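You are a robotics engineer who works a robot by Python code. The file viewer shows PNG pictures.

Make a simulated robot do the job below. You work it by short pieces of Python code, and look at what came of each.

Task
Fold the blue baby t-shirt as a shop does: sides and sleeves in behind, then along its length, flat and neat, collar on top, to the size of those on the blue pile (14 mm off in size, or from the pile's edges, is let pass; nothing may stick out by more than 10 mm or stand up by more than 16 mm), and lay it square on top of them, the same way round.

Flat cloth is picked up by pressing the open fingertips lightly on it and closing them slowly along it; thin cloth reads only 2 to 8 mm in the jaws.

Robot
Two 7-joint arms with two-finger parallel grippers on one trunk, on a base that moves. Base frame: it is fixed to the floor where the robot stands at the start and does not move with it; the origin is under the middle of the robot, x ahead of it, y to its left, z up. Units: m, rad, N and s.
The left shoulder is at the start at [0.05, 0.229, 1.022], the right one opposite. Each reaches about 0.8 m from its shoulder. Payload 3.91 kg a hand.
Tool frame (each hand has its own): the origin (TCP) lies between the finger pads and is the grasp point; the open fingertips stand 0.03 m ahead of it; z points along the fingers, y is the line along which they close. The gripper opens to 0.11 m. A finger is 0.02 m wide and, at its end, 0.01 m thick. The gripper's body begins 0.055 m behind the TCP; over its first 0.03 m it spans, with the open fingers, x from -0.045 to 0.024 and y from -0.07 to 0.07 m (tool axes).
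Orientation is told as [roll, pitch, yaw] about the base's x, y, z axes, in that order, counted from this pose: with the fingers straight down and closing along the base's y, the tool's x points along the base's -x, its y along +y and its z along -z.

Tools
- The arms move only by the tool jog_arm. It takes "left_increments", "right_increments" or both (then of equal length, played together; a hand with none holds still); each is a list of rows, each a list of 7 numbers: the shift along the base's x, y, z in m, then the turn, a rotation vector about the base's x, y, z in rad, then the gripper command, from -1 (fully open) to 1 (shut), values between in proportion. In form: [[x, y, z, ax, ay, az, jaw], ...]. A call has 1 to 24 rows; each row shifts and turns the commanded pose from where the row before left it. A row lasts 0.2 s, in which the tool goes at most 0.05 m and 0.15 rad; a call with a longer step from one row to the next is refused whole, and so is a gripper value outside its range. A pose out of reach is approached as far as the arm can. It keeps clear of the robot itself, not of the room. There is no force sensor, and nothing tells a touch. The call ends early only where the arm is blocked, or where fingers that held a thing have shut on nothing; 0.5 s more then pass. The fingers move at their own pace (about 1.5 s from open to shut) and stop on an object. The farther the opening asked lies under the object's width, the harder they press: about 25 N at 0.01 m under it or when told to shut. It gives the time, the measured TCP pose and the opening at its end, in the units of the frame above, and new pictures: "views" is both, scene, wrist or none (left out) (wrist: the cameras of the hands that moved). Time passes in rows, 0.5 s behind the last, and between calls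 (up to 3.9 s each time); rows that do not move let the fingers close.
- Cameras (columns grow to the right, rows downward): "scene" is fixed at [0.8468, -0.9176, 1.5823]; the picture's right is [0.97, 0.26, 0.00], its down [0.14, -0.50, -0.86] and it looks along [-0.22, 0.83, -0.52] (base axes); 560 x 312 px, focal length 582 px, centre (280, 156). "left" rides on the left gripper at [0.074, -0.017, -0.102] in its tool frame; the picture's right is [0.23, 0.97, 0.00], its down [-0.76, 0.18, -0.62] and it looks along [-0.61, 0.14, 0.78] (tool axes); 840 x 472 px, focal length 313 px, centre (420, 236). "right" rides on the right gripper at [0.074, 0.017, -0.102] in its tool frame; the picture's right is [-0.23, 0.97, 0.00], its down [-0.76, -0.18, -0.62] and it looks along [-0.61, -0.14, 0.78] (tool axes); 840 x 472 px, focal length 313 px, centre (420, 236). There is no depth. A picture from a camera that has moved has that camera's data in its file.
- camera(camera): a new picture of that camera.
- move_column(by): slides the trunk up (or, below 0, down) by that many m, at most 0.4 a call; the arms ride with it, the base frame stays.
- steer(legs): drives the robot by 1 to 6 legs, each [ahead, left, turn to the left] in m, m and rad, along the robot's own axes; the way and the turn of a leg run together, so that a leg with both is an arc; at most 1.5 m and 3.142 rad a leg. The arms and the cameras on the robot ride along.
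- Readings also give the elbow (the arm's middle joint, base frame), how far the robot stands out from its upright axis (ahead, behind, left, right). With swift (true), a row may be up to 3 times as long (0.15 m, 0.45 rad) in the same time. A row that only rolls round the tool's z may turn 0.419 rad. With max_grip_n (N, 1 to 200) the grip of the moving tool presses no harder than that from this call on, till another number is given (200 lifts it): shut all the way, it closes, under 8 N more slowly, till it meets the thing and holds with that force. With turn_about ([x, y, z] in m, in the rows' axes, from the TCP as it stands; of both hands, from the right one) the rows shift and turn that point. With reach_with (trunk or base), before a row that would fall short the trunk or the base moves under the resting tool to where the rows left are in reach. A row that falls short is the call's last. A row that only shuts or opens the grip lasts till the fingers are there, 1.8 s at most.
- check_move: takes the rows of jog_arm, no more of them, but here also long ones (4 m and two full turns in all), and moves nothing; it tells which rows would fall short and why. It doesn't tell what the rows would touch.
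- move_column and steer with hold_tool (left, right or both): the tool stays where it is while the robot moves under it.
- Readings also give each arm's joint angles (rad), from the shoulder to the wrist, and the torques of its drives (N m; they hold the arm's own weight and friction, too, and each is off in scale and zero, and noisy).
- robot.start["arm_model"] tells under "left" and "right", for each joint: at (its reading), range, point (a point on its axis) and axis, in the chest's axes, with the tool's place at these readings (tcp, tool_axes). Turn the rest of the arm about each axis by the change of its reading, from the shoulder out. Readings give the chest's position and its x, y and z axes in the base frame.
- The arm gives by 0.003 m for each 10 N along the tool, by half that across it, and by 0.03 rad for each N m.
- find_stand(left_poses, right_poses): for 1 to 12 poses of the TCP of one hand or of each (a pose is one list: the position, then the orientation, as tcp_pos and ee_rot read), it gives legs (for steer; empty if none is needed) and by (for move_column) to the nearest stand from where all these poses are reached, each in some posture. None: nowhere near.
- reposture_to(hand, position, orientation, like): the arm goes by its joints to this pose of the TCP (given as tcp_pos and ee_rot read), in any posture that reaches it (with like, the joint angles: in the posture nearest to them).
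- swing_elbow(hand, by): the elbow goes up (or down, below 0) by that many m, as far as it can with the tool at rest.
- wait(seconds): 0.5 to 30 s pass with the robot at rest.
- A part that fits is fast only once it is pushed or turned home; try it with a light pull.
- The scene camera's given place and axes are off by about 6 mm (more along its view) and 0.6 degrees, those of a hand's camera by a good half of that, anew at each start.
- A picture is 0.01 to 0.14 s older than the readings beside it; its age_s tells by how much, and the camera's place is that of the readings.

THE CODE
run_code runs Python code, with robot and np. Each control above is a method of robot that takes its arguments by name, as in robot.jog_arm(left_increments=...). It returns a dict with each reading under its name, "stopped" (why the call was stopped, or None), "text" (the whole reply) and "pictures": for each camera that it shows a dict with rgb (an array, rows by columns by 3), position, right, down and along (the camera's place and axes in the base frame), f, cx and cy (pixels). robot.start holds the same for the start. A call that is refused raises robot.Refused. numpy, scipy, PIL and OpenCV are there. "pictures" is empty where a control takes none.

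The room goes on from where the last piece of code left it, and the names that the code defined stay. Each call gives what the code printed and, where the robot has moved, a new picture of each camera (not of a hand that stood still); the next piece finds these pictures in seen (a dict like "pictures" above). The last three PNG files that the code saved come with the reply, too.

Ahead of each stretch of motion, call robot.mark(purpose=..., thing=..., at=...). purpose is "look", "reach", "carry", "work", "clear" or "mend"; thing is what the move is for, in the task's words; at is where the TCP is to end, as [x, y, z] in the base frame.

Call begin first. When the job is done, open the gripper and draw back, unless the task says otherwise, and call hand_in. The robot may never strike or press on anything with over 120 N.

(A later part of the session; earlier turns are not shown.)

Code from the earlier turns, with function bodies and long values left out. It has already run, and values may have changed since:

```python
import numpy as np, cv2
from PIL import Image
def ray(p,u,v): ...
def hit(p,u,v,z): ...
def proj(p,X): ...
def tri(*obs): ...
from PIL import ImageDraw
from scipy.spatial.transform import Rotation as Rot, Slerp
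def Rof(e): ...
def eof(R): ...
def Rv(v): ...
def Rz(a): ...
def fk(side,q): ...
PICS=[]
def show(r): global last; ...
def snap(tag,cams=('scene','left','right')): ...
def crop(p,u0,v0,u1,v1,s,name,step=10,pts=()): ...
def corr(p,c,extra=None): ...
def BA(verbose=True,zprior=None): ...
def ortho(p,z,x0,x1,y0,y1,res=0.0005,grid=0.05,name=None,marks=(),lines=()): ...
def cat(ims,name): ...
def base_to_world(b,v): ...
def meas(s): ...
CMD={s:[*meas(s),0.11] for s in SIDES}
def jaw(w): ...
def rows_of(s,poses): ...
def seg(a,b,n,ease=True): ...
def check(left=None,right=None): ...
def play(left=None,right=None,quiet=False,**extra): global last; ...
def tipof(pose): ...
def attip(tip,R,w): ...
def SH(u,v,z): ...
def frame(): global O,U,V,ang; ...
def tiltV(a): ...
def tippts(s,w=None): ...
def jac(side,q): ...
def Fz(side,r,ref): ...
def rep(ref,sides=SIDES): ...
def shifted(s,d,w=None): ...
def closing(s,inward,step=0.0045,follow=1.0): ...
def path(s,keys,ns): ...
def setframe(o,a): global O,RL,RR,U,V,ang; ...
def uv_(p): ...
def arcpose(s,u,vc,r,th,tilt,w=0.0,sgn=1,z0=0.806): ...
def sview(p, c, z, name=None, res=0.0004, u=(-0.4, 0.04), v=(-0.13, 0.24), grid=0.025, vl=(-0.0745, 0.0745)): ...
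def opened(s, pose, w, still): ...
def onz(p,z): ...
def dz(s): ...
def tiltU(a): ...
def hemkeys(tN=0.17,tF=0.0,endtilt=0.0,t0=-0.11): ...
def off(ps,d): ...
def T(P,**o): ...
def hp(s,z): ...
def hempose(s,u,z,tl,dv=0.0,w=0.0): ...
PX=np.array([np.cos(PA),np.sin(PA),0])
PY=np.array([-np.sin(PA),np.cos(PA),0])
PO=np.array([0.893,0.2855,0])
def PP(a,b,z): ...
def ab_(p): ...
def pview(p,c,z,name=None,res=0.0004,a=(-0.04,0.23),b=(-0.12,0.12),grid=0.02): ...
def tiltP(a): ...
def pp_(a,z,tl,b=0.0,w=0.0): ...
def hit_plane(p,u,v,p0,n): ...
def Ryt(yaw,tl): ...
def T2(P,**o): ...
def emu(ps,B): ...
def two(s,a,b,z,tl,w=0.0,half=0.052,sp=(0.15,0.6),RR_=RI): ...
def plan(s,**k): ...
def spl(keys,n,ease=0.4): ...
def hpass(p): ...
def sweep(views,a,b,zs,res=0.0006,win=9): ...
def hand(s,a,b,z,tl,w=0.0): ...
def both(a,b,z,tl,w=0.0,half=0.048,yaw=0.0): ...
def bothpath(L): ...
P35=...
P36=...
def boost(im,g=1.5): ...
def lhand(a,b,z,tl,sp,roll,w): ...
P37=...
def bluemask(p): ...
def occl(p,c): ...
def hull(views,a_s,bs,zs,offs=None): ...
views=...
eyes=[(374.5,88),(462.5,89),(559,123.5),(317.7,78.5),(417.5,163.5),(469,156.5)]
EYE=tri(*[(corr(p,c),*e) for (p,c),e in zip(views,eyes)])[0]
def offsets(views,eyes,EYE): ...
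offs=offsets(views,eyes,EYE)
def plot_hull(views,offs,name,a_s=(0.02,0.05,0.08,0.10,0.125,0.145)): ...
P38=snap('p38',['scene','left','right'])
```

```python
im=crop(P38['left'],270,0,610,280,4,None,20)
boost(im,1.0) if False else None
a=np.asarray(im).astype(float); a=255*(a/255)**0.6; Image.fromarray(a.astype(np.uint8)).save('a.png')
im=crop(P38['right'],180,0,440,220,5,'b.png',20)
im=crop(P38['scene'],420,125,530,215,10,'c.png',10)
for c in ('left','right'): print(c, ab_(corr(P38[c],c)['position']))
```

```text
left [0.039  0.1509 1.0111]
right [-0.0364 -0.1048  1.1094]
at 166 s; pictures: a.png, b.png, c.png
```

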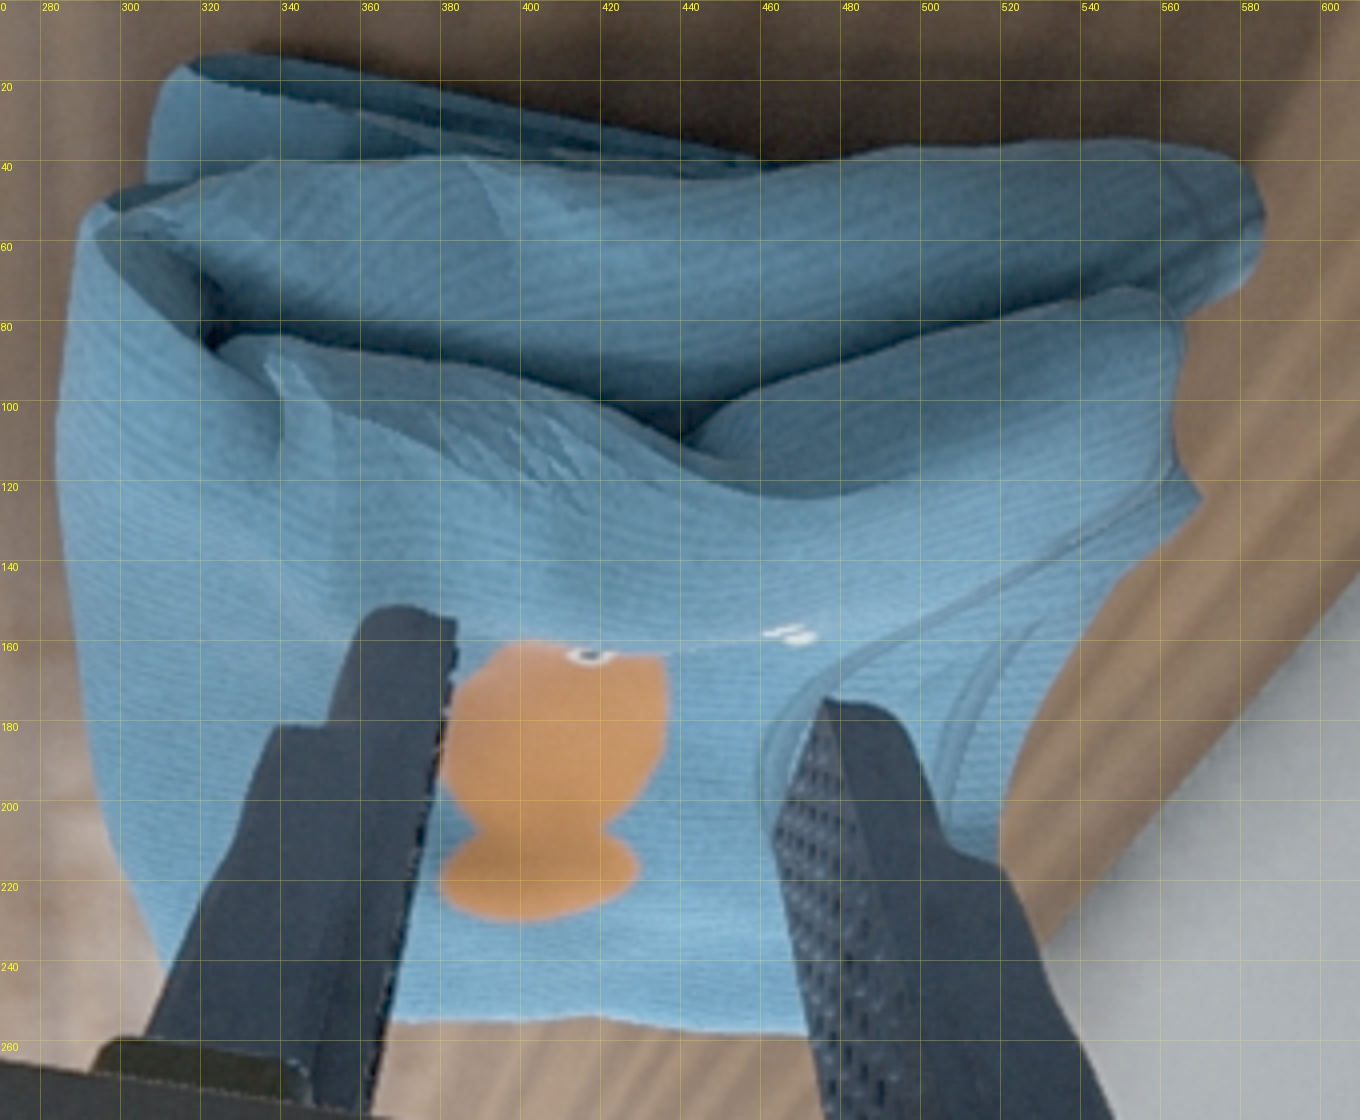

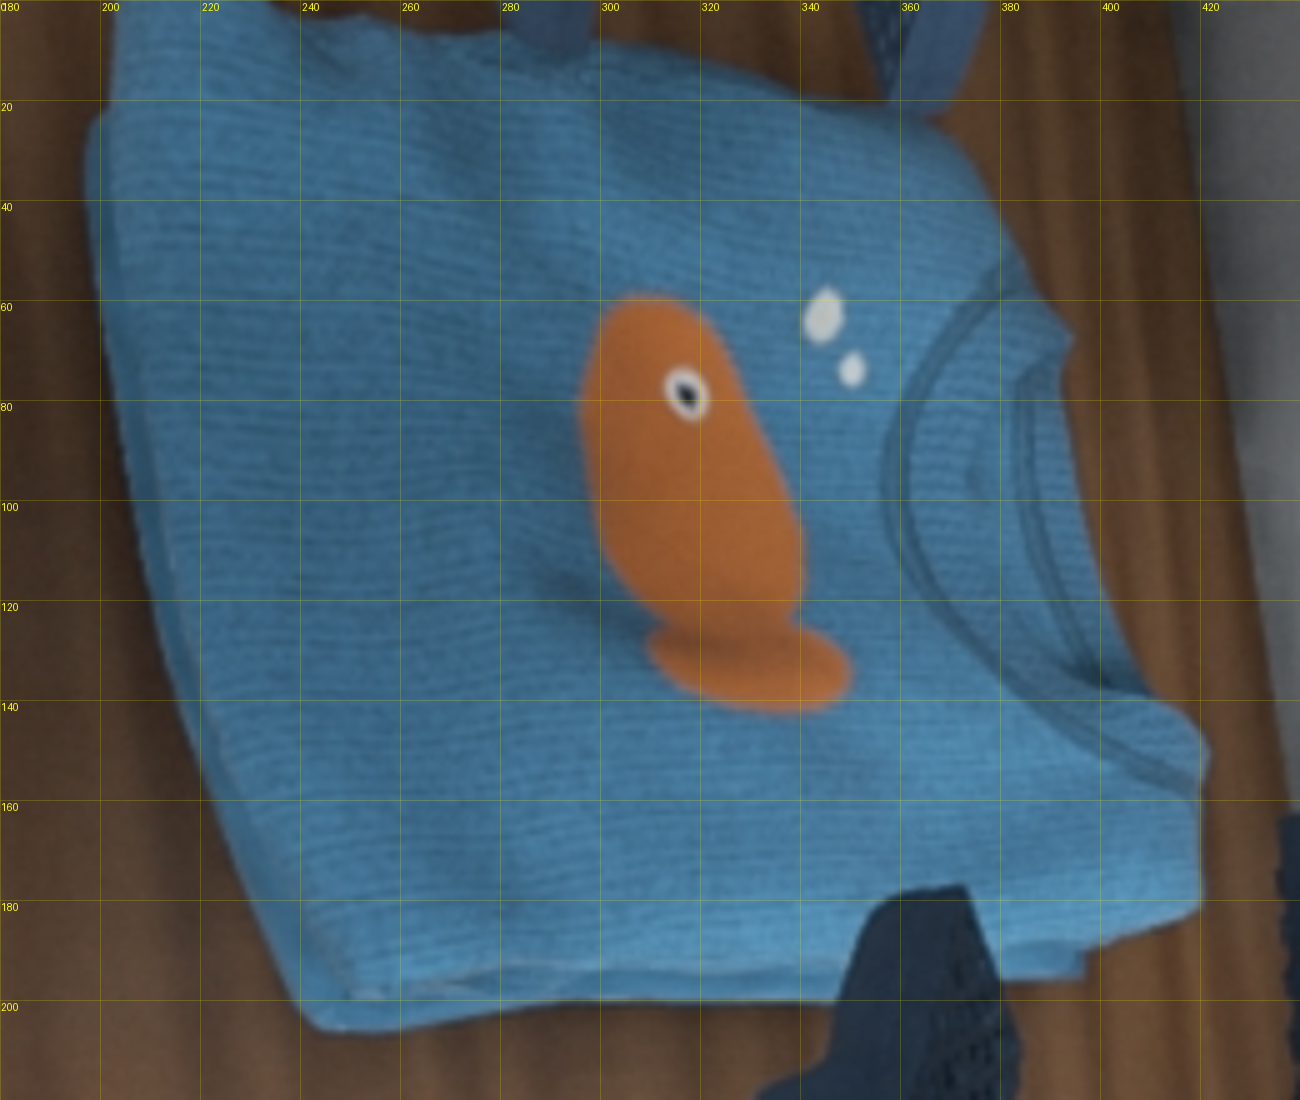

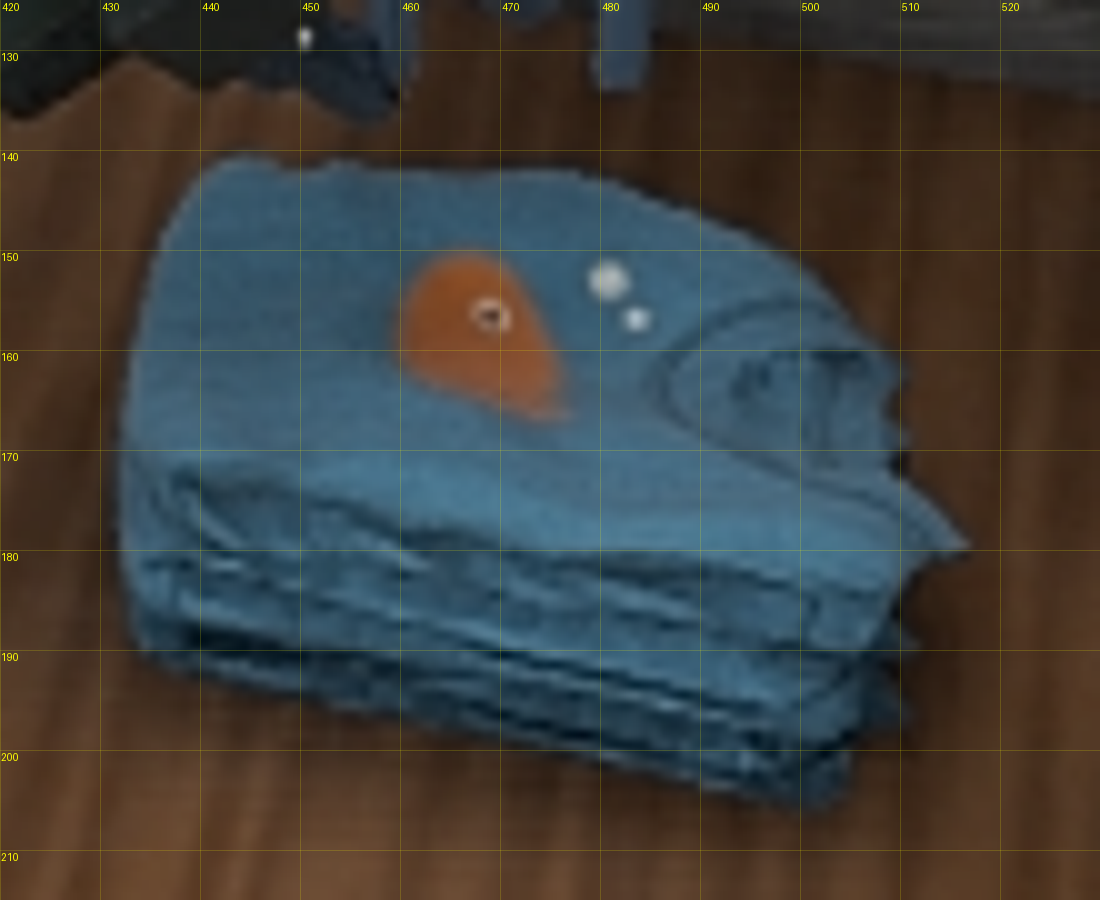

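```python
def fing(pose):
    p,R,w=pose; t=tipof(pose)
    return [ab_(t+sg*R[:,1]*(w/2+0.005)).round(4) for sg in (-1,1)]
for tl in (0.0,0.04,0.08):
    K=lhand(0.081,0.052,0.848,tl,0.2,np.pi,0.072)
    print(tl,fing(K), 'z axis',K[1][:,2].round(2))
    K2=lhand(0.092,0.052,0.84,tl,0.2,np.pi,0.094)
    check(left=path('left',[K,K2],[4,2]))
```

```text
0.0 [array([0.04 , 0.052, 0.848]), array([0.122, 0.052, 0.848])] z axis [-0.01 -0.2  -0.98]
every row is in reach
0.04 [array([0.04  , 0.052 , 0.8464]), array([0.122 , 0.052 , 0.8496])] z axis [ 0.03 -0.2  -0.98]
every row is in reach
0.08 [array([0.0401, 0.052 , 0.8447]), array([0.1219, 0.052 , 0.8513])] z axis [ 0.07 -0.2  -0.98]
every row is in reach
at 166 s; pictures: scene
```

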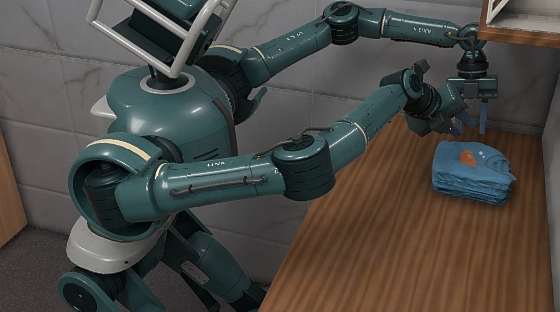

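```python
robot.mark(purpose='work',thing='blue baby t-shirt: spread the arch flat',at=[float(x) for x in lhand(0.081,0.05,0.845,0.02,0.15,np.pi,0.072)[0]])
K0=lhand(0.081,0.05,0.885,0.04,0.17,np.pi,0.072)
K1=lhand(0.081,0.05,0.846,0.02,0.15,np.pi,0.072)
pp=path('left',[K0,K1],[3,4])
check(left=pp)
ref0=last
play(left=pp); rep(ref0,['left'])
P39=snap('p39',['scene','left','right'])
def views(P):
    im=crop(P['left'],230,0,650,300,3,None,20)
    a=np.asarray(im).astype(float); a=255*(a/255)**0.65; Image.fromarray(a.astype(np.uint8)).save('a.png')
    crop(P['right'],180,0,440,220,4,'b.png',20)
    crop(P['scene'],420,125,530,215,8,'c.png',10)
views(P39)
```

```text
every row is in reach
t 168.0 stopped None base [0.357, -0.0106, -0.061] chest [0.3566, -0.0103, 1.021] out [0.65, 0.3, 0.5, 0.3]
left [0.976, 0.3366, 0.878] [0.016, -0.152, -1.628] w 0.0714 elb [0.676, 0.381, 1.0868]
   q [1.876, 0.674, -2.142, 0.817, -0.988, 1.449, 1.609] tau [12.07, -1.97, 2.33, -2.45, -0.07, 0.17, 0.1]
right [0.9274, 0.1766, 1.0079] [0.897, 0.396, -1.164] w 0.0283 elb [0.692, -0.2, 1.0961]
   q [1.822, -0.129, -1.59, 1.159, -1.911, 0.829, -0.333] tau [10.33, 2.38, 8.31, -1.97, -0.26, -0.46, 0.1]
left meas-cmd [-0.0004  0.0013  0.0023] [-0.002  0.004  0.003]
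left tip z cmd 0.8460 meas 0.8483 d [-0.0004  0.0013  0.0023] Fz 5.0 [12.07, -1.97, 2.33, -2.45, -0.07, 0.17, 0.1] w 0.0714
at 168 s; pictures: scene, left, a.png, b.png, c.png
```

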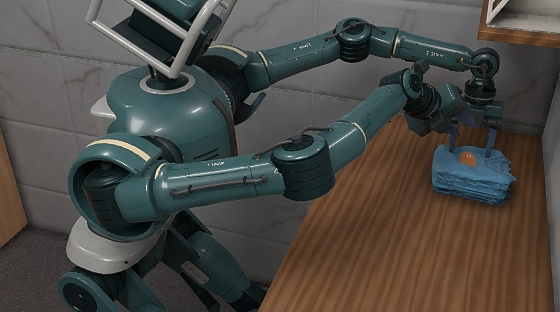

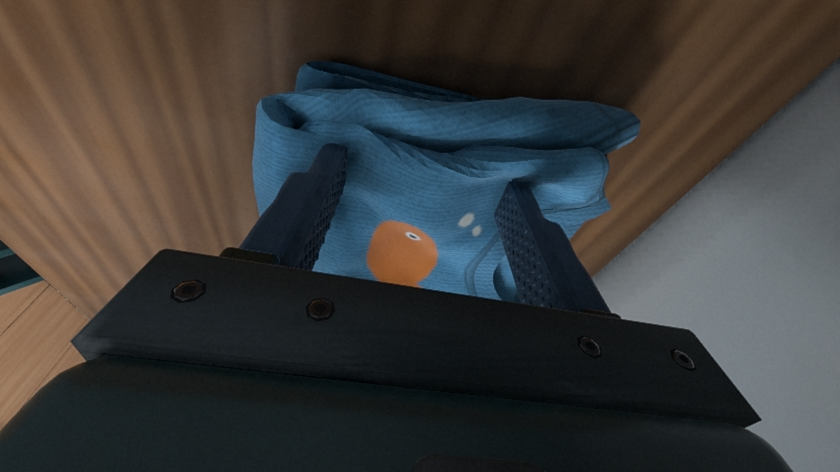

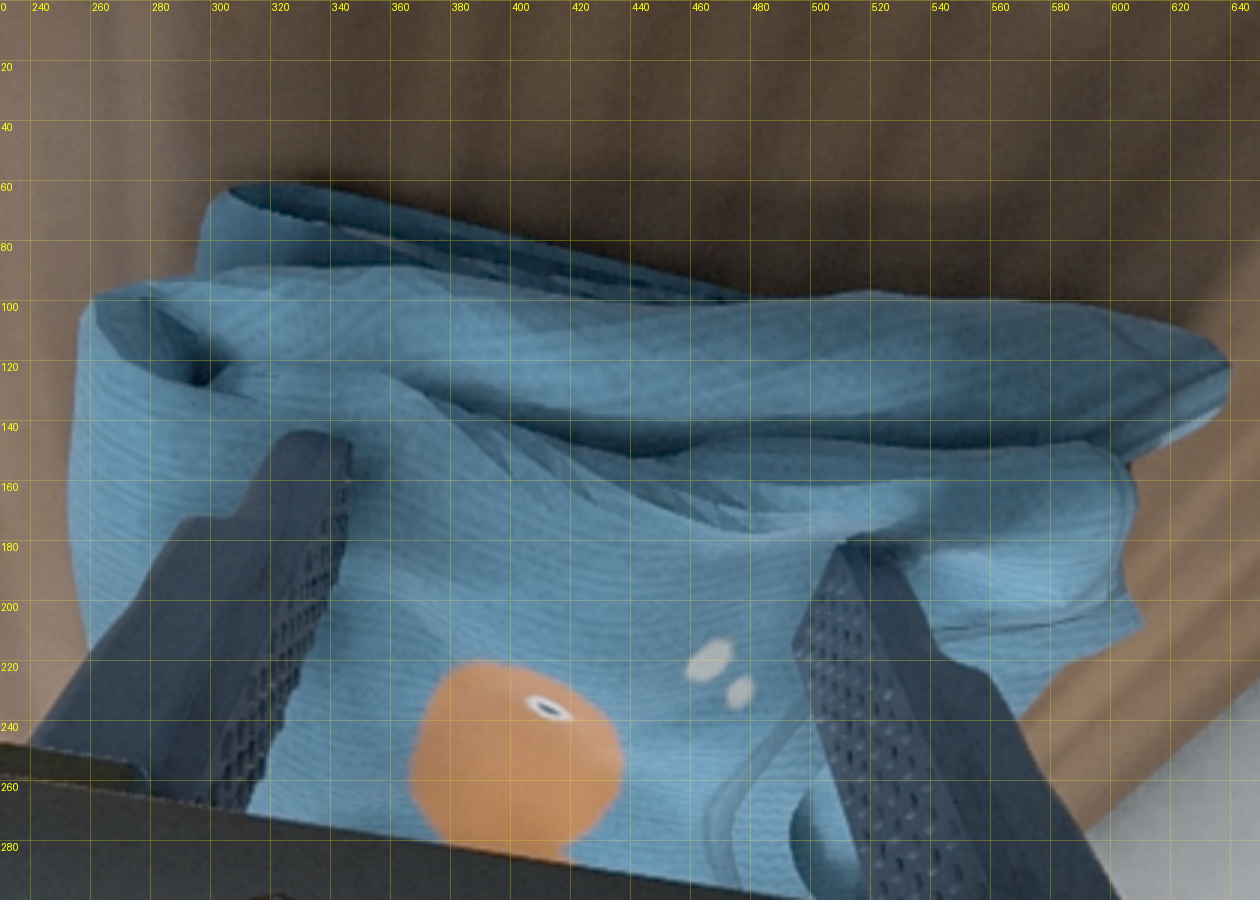

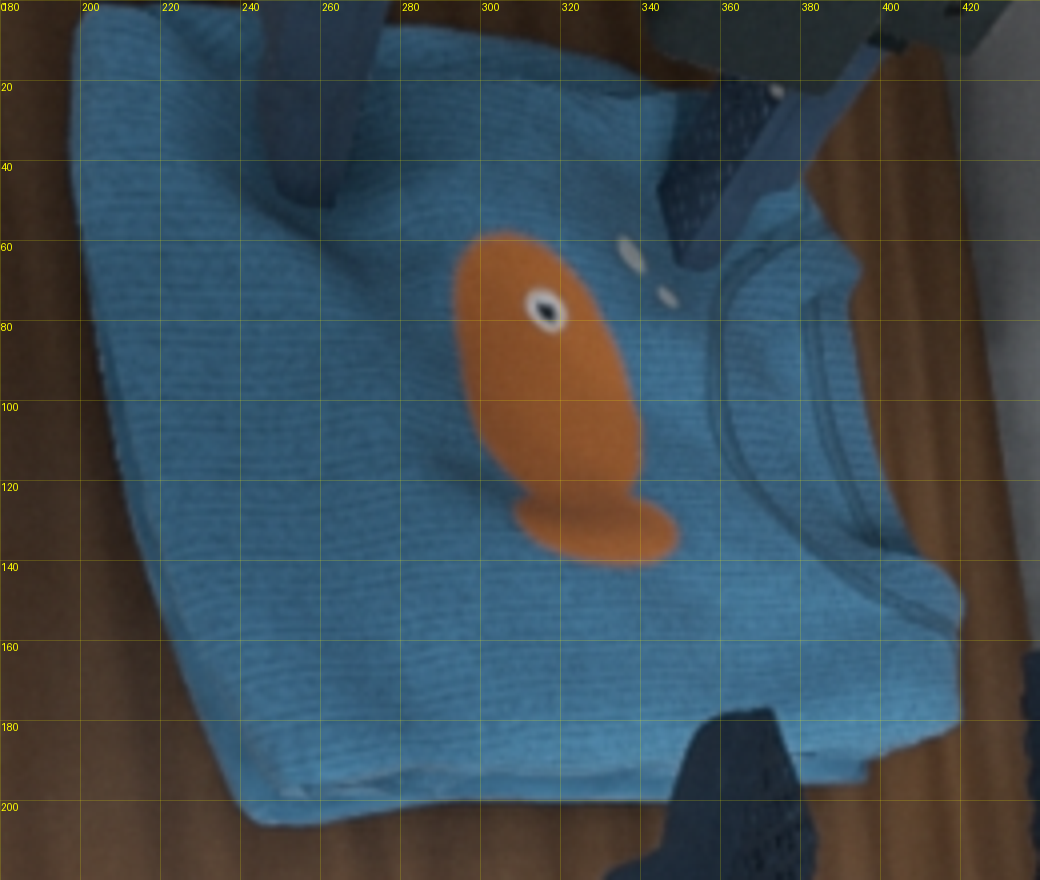

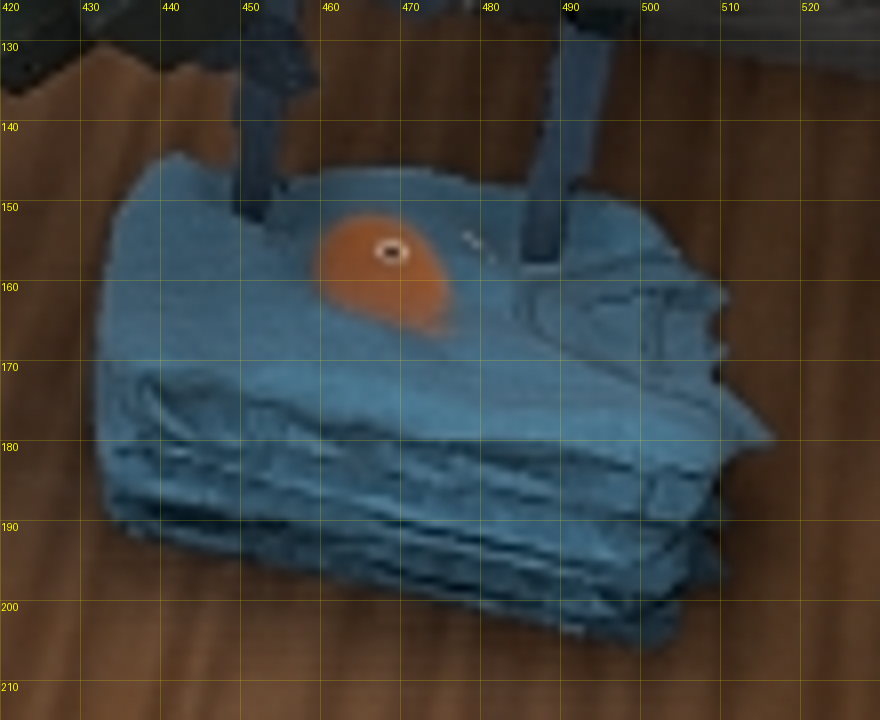

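```python
pp=[lhand(0.081+d/2,0.05,0.846,0.02,0.15,np.pi,0.072+d) for d in (0.0045,0.009,0.0135,0.018,0.018)]
play(left=pp); rep(ref0,['left'])
P40=snap('p40'); views(P40)
```

```text
t 169.2 stopped None base [0.357, -0.0106, -0.059] chest [0.3567, -0.0101, 1.0208] out [0.66, 0.3, 0.5, 0.3]
left [0.9839, 0.3362, 0.878] [0.012, -0.152, -1.627] w 0.0903 elb [0.6839, 0.3699, 1.0823]
   q [1.85, 0.632, -2.133, 0.731, -0.976, 1.473, 1.578] tau [12.67, -1.92, 2.27, -2.62, 0.01, -0.1, 0.1]
right [0.9274, 0.1769, 1.0077] [0.897, 0.396, -1.164] w 0.0283 elb [0.692, -0.2, 1.0961]
   q [1.822, -0.129, -1.59, 1.159, -1.911, 0.829, -0.333] tau [10.6, 2.23, 8.97, -2.25, -0.25, -0.39, 0.04]
left meas-cmd [-0.0015  0.0015  0.0023] [-0.002  0.008  0.003]
left tip z cmd 0.8460 meas 0.8483 d [-0.0015  0.0015  0.0023] Fz 4.1 [12.67, -1.92, 2.27, -2.62, 0.01, -0.1, 0.1] w 0.0903
at 169 s; pictures: scene, left, a.png, b.png, c.png
```

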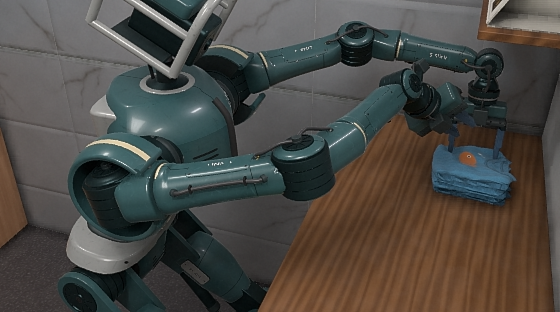

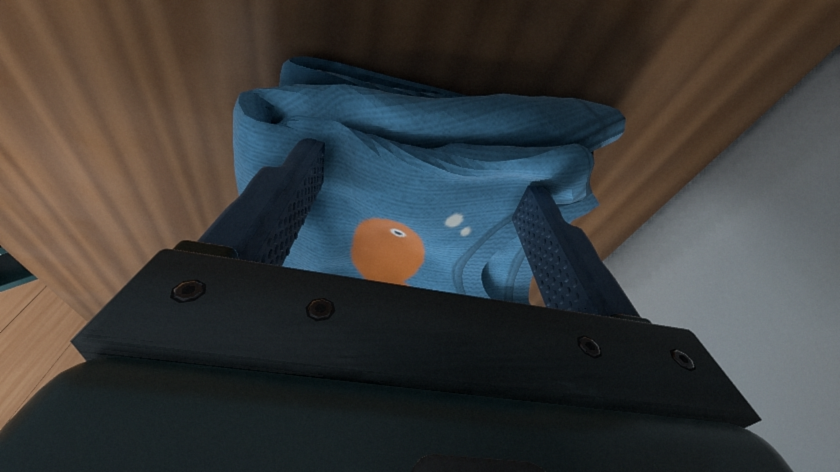

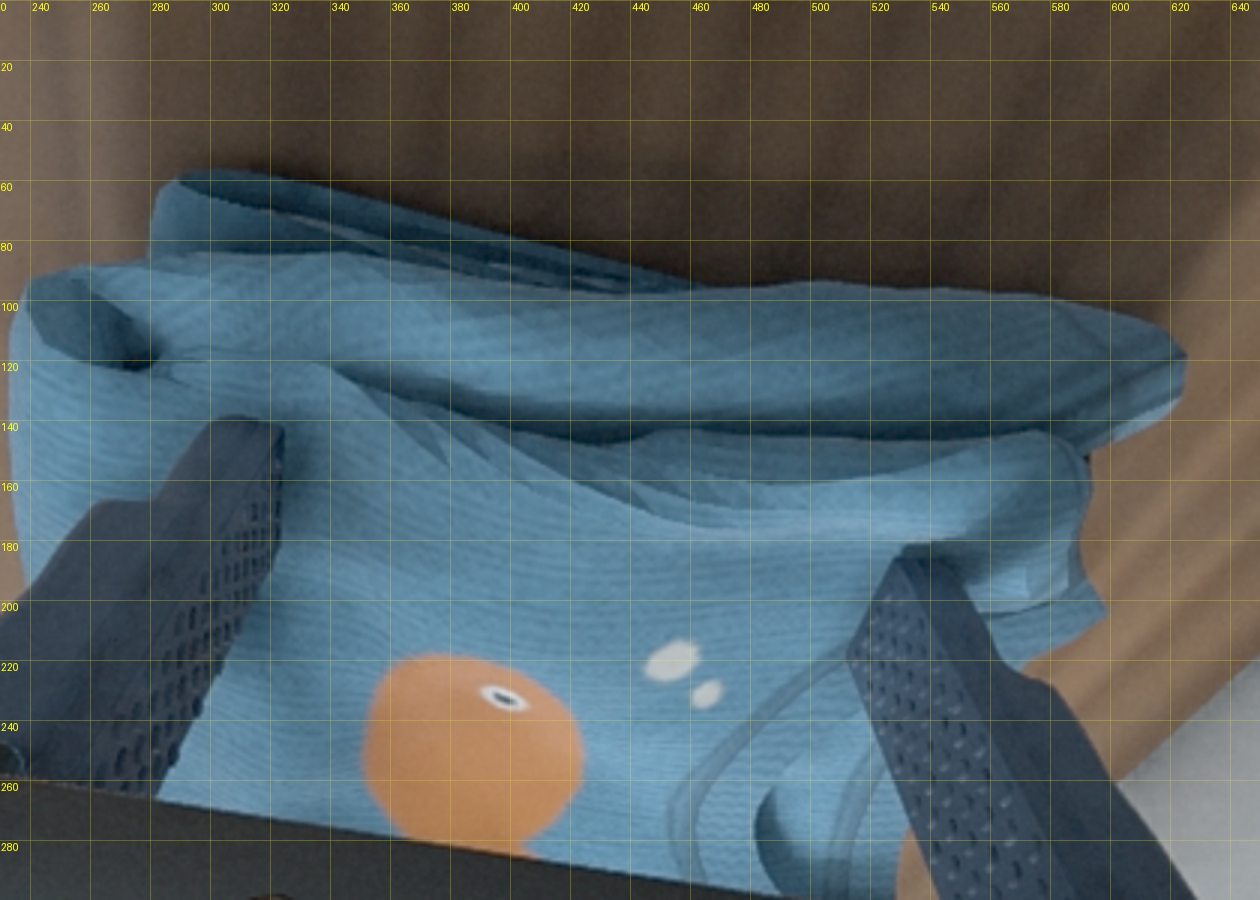

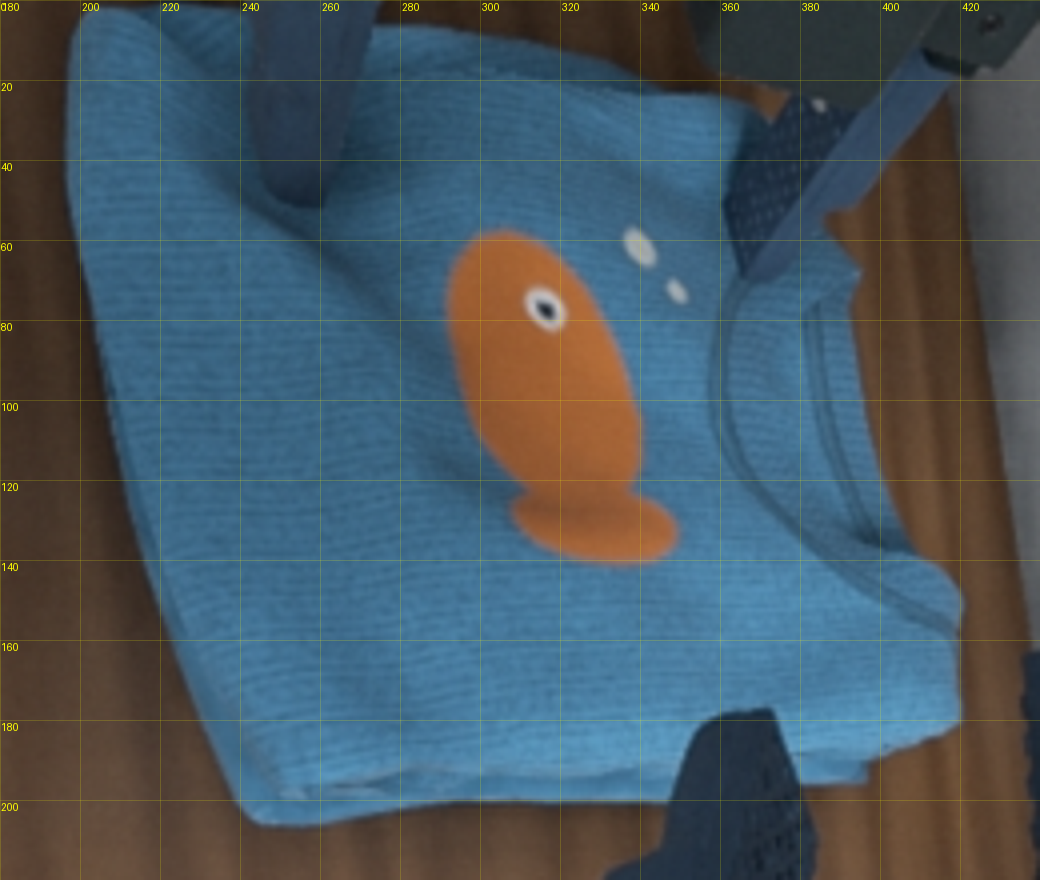

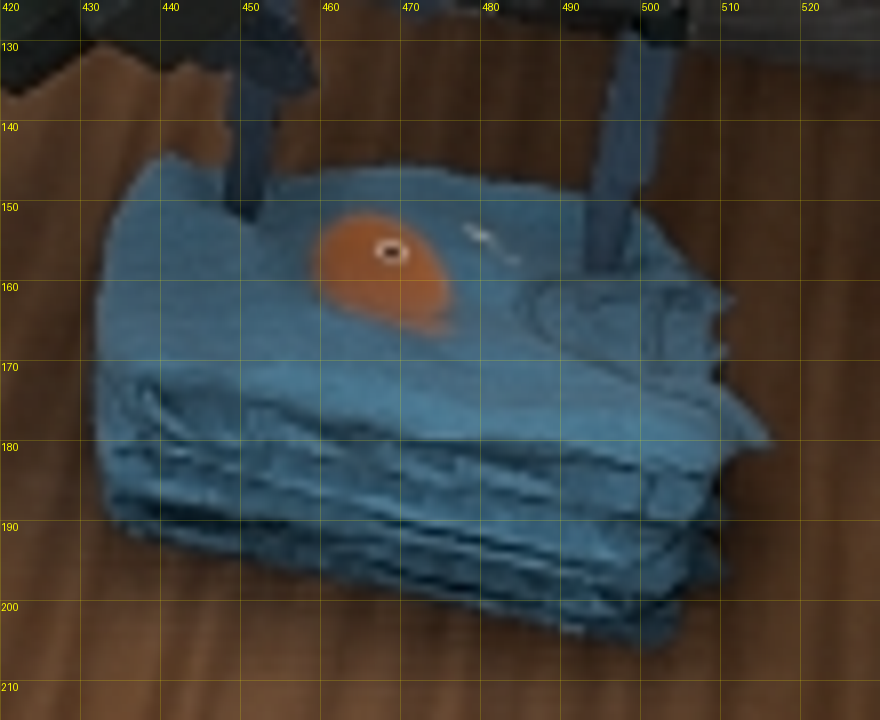

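```python
K0=lhand(0.09,0.05,0.872,0.02,0.15,np.pi,0.09)
K1=lhand(0.10,0.075,0.895,0.04,0.2,np.pi,0.07)
K2=lhand(0.11,0.118,0.885,0.05,0.3,np.pi,0.045)
K3=lhand(0.115,0.128,0.845,0.05,0.35,np.pi,0.035)
pp=path('left',[K0,K1,K2,K3],[2,2,2,3])
check(left=pp+[lhand(0.115,0.128,0.82,0.05,0.35,np.pi,0.035),lhand(0.115,0.085,0.82,0.05,0.35,np.pi,0.035)])
robot.mark(purpose='reach',thing='blue baby t-shirt: its left edge',at=[float(x) for x in K3[0]])
play(left=pp); rep(ref0,['left'])
P41=snap('p41')
def views(P,box=(230,0,650,300)):
    im=crop(P['left'],*box,3,None,20)
    a=np.asarray(im).astype(float); a=255*(a/255)**0.65; Image.fromarray(a.astype(np.uint8)).save('a.png')
    crop(P['right'],180,0,440,220,4,'b.png',20)
    crop(P['scene'],420,125,530,215,8,'c.png',10)
views(P41,(170,80,620,380))
```

```text
left hand would fall short: row 5, 6, 7, 8, 9 (row 5: the arm is stretched; short by 0.014 m and 0.017 rad; no clear posture reaches the last pose from here; it does with the base 0.1 m ahead and 0.0 to the left; it does with the tool turned by [0.349, -0.367, 0.14] rad about the base axes; with reach_with the robot looks for a place from which the rows are in reach)
t 170.9 stopped None base [0.3571, -0.0106, -0.061] chest [0.3571, -0.0098, 1.0208] out [0.67, 0.3, 0.55, 0.3]
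left [0.9972, 0.3725, 0.9208] [0.042, -0.225, -1.635] w 0.0455 elb [0.7061, 0.328, 1.069]
   q [1.777, 0.487, -2.066, 0.218, -0.916, 1.688, 1.302] tau [16.52, -1.08, 0.64, -2.85, 0.09, 0.2, 0.16]
right [0.928, 0.1776, 1.0074] [0.895, 0.396, -1.164] w 0.0283 elb [0.6922, -0.1988, 1.0962]
   q [1.82, -0.131, -1.59, 1.155, -1.911, 0.829, -0.335] tau [10.29, 1.72, 8.71, -2.65, -0.21, -0.37, 0.06]
left meas-cmd [-0.0172 -0.0445  0.0477] [0.125 0.002 0.008]
left tip z cmd 0.8450 meas 0.8916 d [-0.0172 -0.0445  0.0477] Fz -1.1 [16.52, -1.08, 0.64, -2.85, 0.09, 0.2, 0.16] w 0.0455
at 171 s; pictures: scene, left, a.png, b.png, c.png
```

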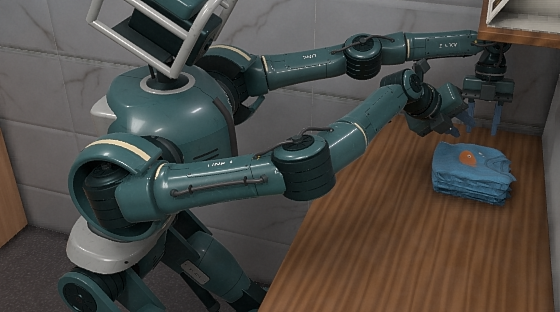

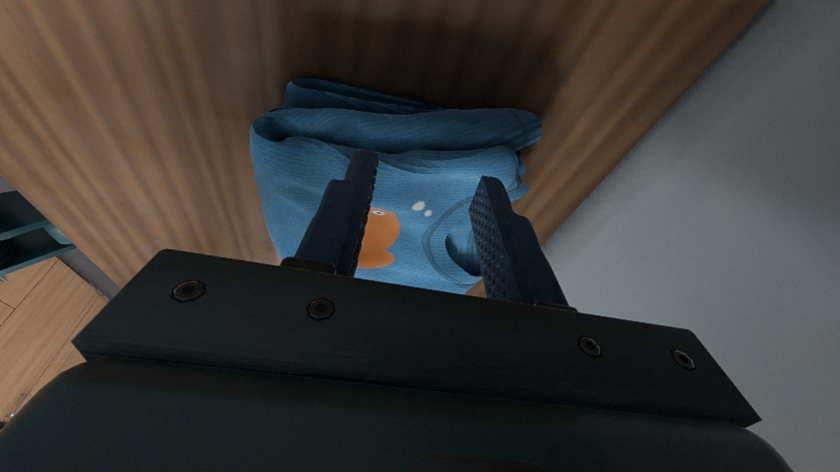

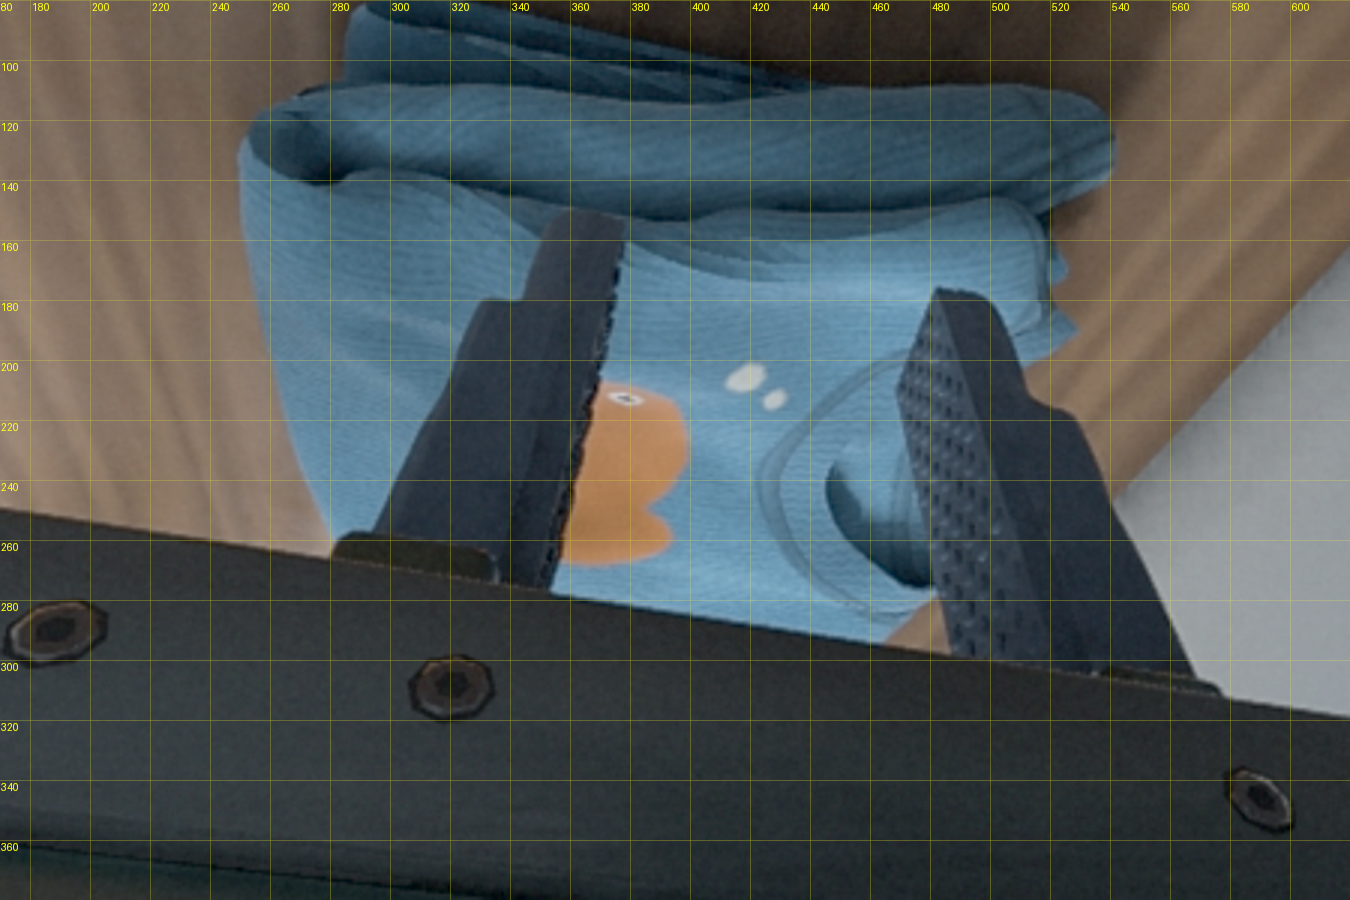

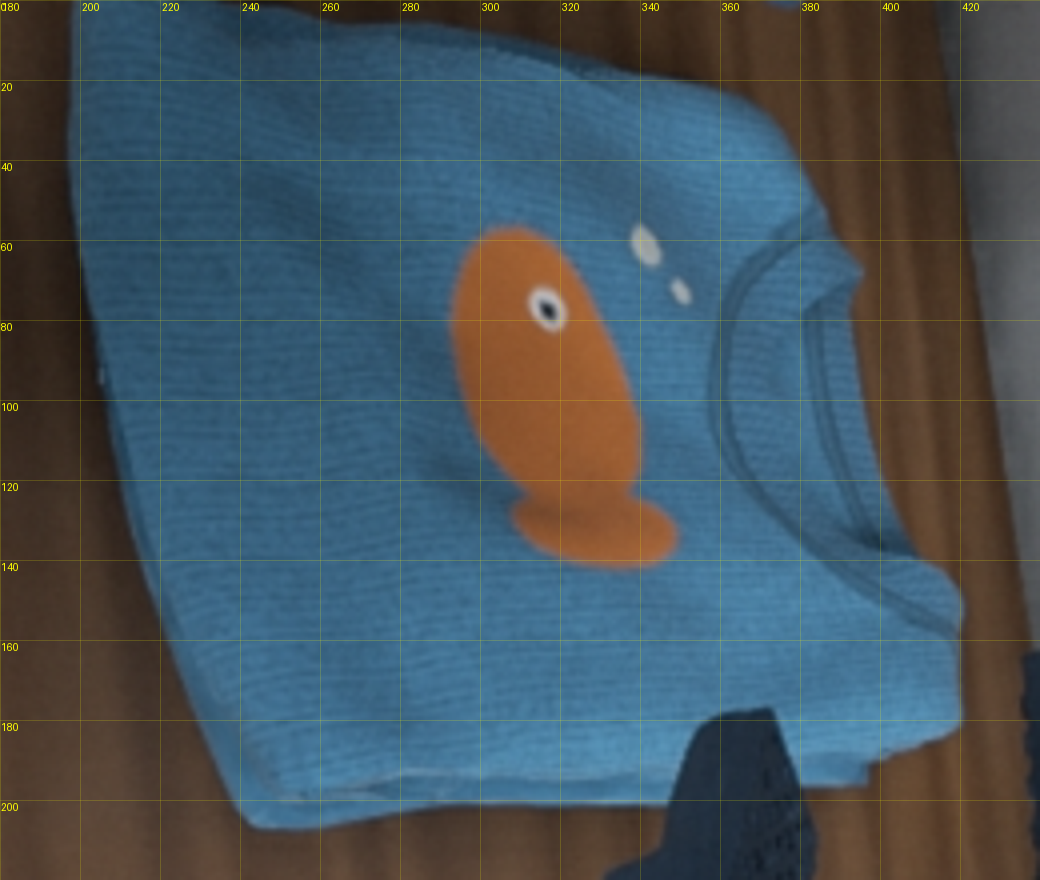

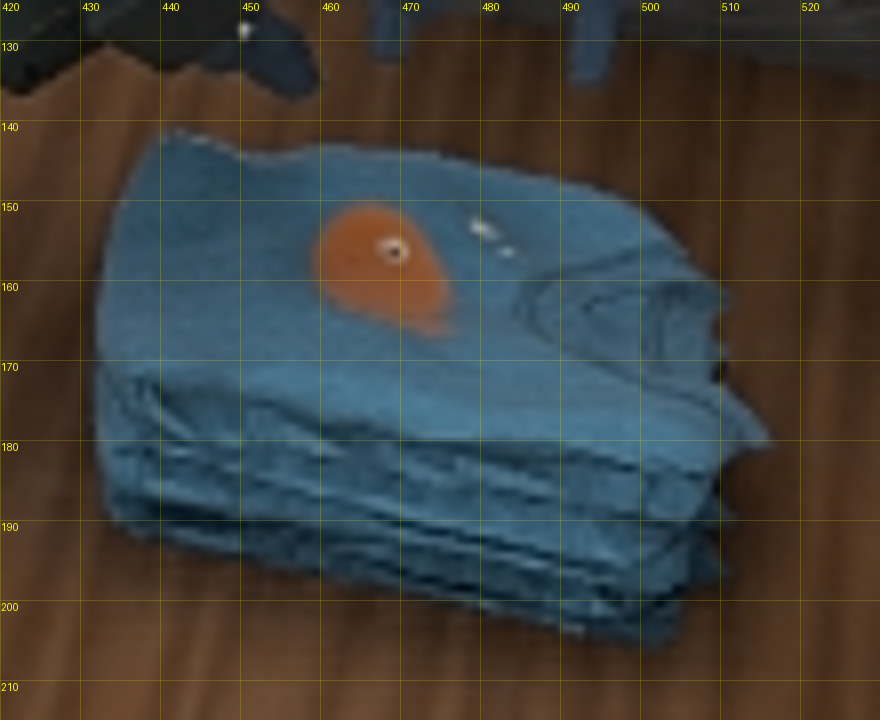

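```python
print(last['text'][:1500])
print(ab_(tipof(meas('left'))), fing([*meas('left'),0.045]))
print(pp[4][0],meas('left')[0], Rot.from_matrix(meas('left')[1]@pp[4][1].T).as_rotvec())
```

```text
t: 170.9
left_tcp_pos: [0.9972, 0.3725, 0.9208]
left_ee_rot: [0.042, -0.225, -1.635]
left_width: 0.0455
left_joint angles: [1.777, 0.487, -2.066, 0.218, -0.916, 1.688, 1.302]
left_joint torques: [16.52, -1.08, 0.64, -2.85, 0.09, 0.2, 0.16]
left_elbow: [0.7061, 0.328, 1.069]
left hand out of reach, approached as far as the arm can: row 5 (row 5: the arm is stretched; short by 0.014 m and 0.017 rad)
right_tcp_pos: [0.928, 0.1776, 1.0074]
right_ee_rot: [0.895, 0.396, -1.164]
right_width: 0.0283
right_joint angles: [1.82, -0.131, -1.59, 1.155, -1.911, 0.829, -0.335]
right_joint torques: [10.29, 1.72, 8.71, -2.65, -0.21, -0.37, 0.06]
right_elbow: [0.6922, -0.1988, 1.0962]
left joints allow a turn about the tool's z of: [4.189, -1.745]
trunk travel left (down, up): [-0.241, 0.262]
robot x, y, heading: [0.3571, -0.0106, -0.061]
stands out: [0.67, 0.3, 0.55, 0.3]
chest position: [0.3571, -0.0098, 1.0208]
chest axes: [[0.9982, -0.0603, 0.0001], [0.0603, 0.9982, -0.0002], [-0.0001, 0.0002, 1.0]]
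[0.1002 0.0862 0.8916] [array([0.0728, 0.0861, 0.8905]), array([0.1277, 0.0862, 0.8927])]
[1.0025 0.3833 0.919 ] [0.9972 0.3725 0.9208] [0.025  0.0027 0.004 ]
at 171 s; pictures: none, as the robot has not moved
```

```python
CMD['left']=[*meas('left'),0.045]
def overlay(p,c,box,s,name=None,g=0.6,lines=None):
    q=corr(p,c)
    im=crop(p,*box,s,None,20)
    a=np.asarray(im).astype(float); im=Image.fromarray((255*(a/255)**g).astype(np.uint8))
    d=ImageDraw.Draw(im,'RGBA')
    def L(pts,col):
        uv=proj(q,np.array([PP(*x) for x in pts]))
        d.line([((u-box[0])*s,(v-box[1])*s) for u,v in uv],fill=col,width=1)
    for z,col in ((0.80,(255,0,0,200)),(0.817,(255,140,0,200)),(0.834,(0,255,0,200)),(0.858,(255,0,255,200))):
        L([(0,-.077,z),(0,.077,z),(.179,.077,z),(.179,-.077,z),(0,-.077,z)],col)
    if lines:
        for pts,col in lines: L(pts,col)
    if name: im.save(name)
    return im
overlay(P41['left'],'left',(230,50,600,310),4,'a.png')
overlay(P38['left'],'left',(260,0,630,260),4,'b.png')
for P in (P38,P39,P40,P41): print(ab_(corr(P['left'],'left')['position']))
print([ (t,list(d)) for t,d in PICS[-14:]])
```

```text
[0.039  0.1509 1.0111]
[0.059  0.1399 0.9671]
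[0.0673 0.1399 0.9671]
[0.0761 0.1829 1.0029]
[('right in', ['scene', 'left', 'right']), ('on corners', ['scene', 'left', 'right']), ('pinch5', ['scene', 'left', 'right']), ('hang2', ['scene', 'left', 'right']), ('over pile 2', ['scene', 'left', 'right']), ('touch down', ['scene', 'left', 'right']), ('laid', ['scene', 'left', 'right']), ('released on pile', ['scene', 'left', 'right']), ('look', ['scene', 'left', 'right']), ('over hump', ['scene', 'left', 'right']), ('p38', ['scene', 'left', 'right']), ('p39', ['scene', 'left', 'right']), ('p40', ['scene', 'left', 'right']), ('p41', ['scene', 'left', 'right'])]
at 171 s; pictures: a.png, b.png
```

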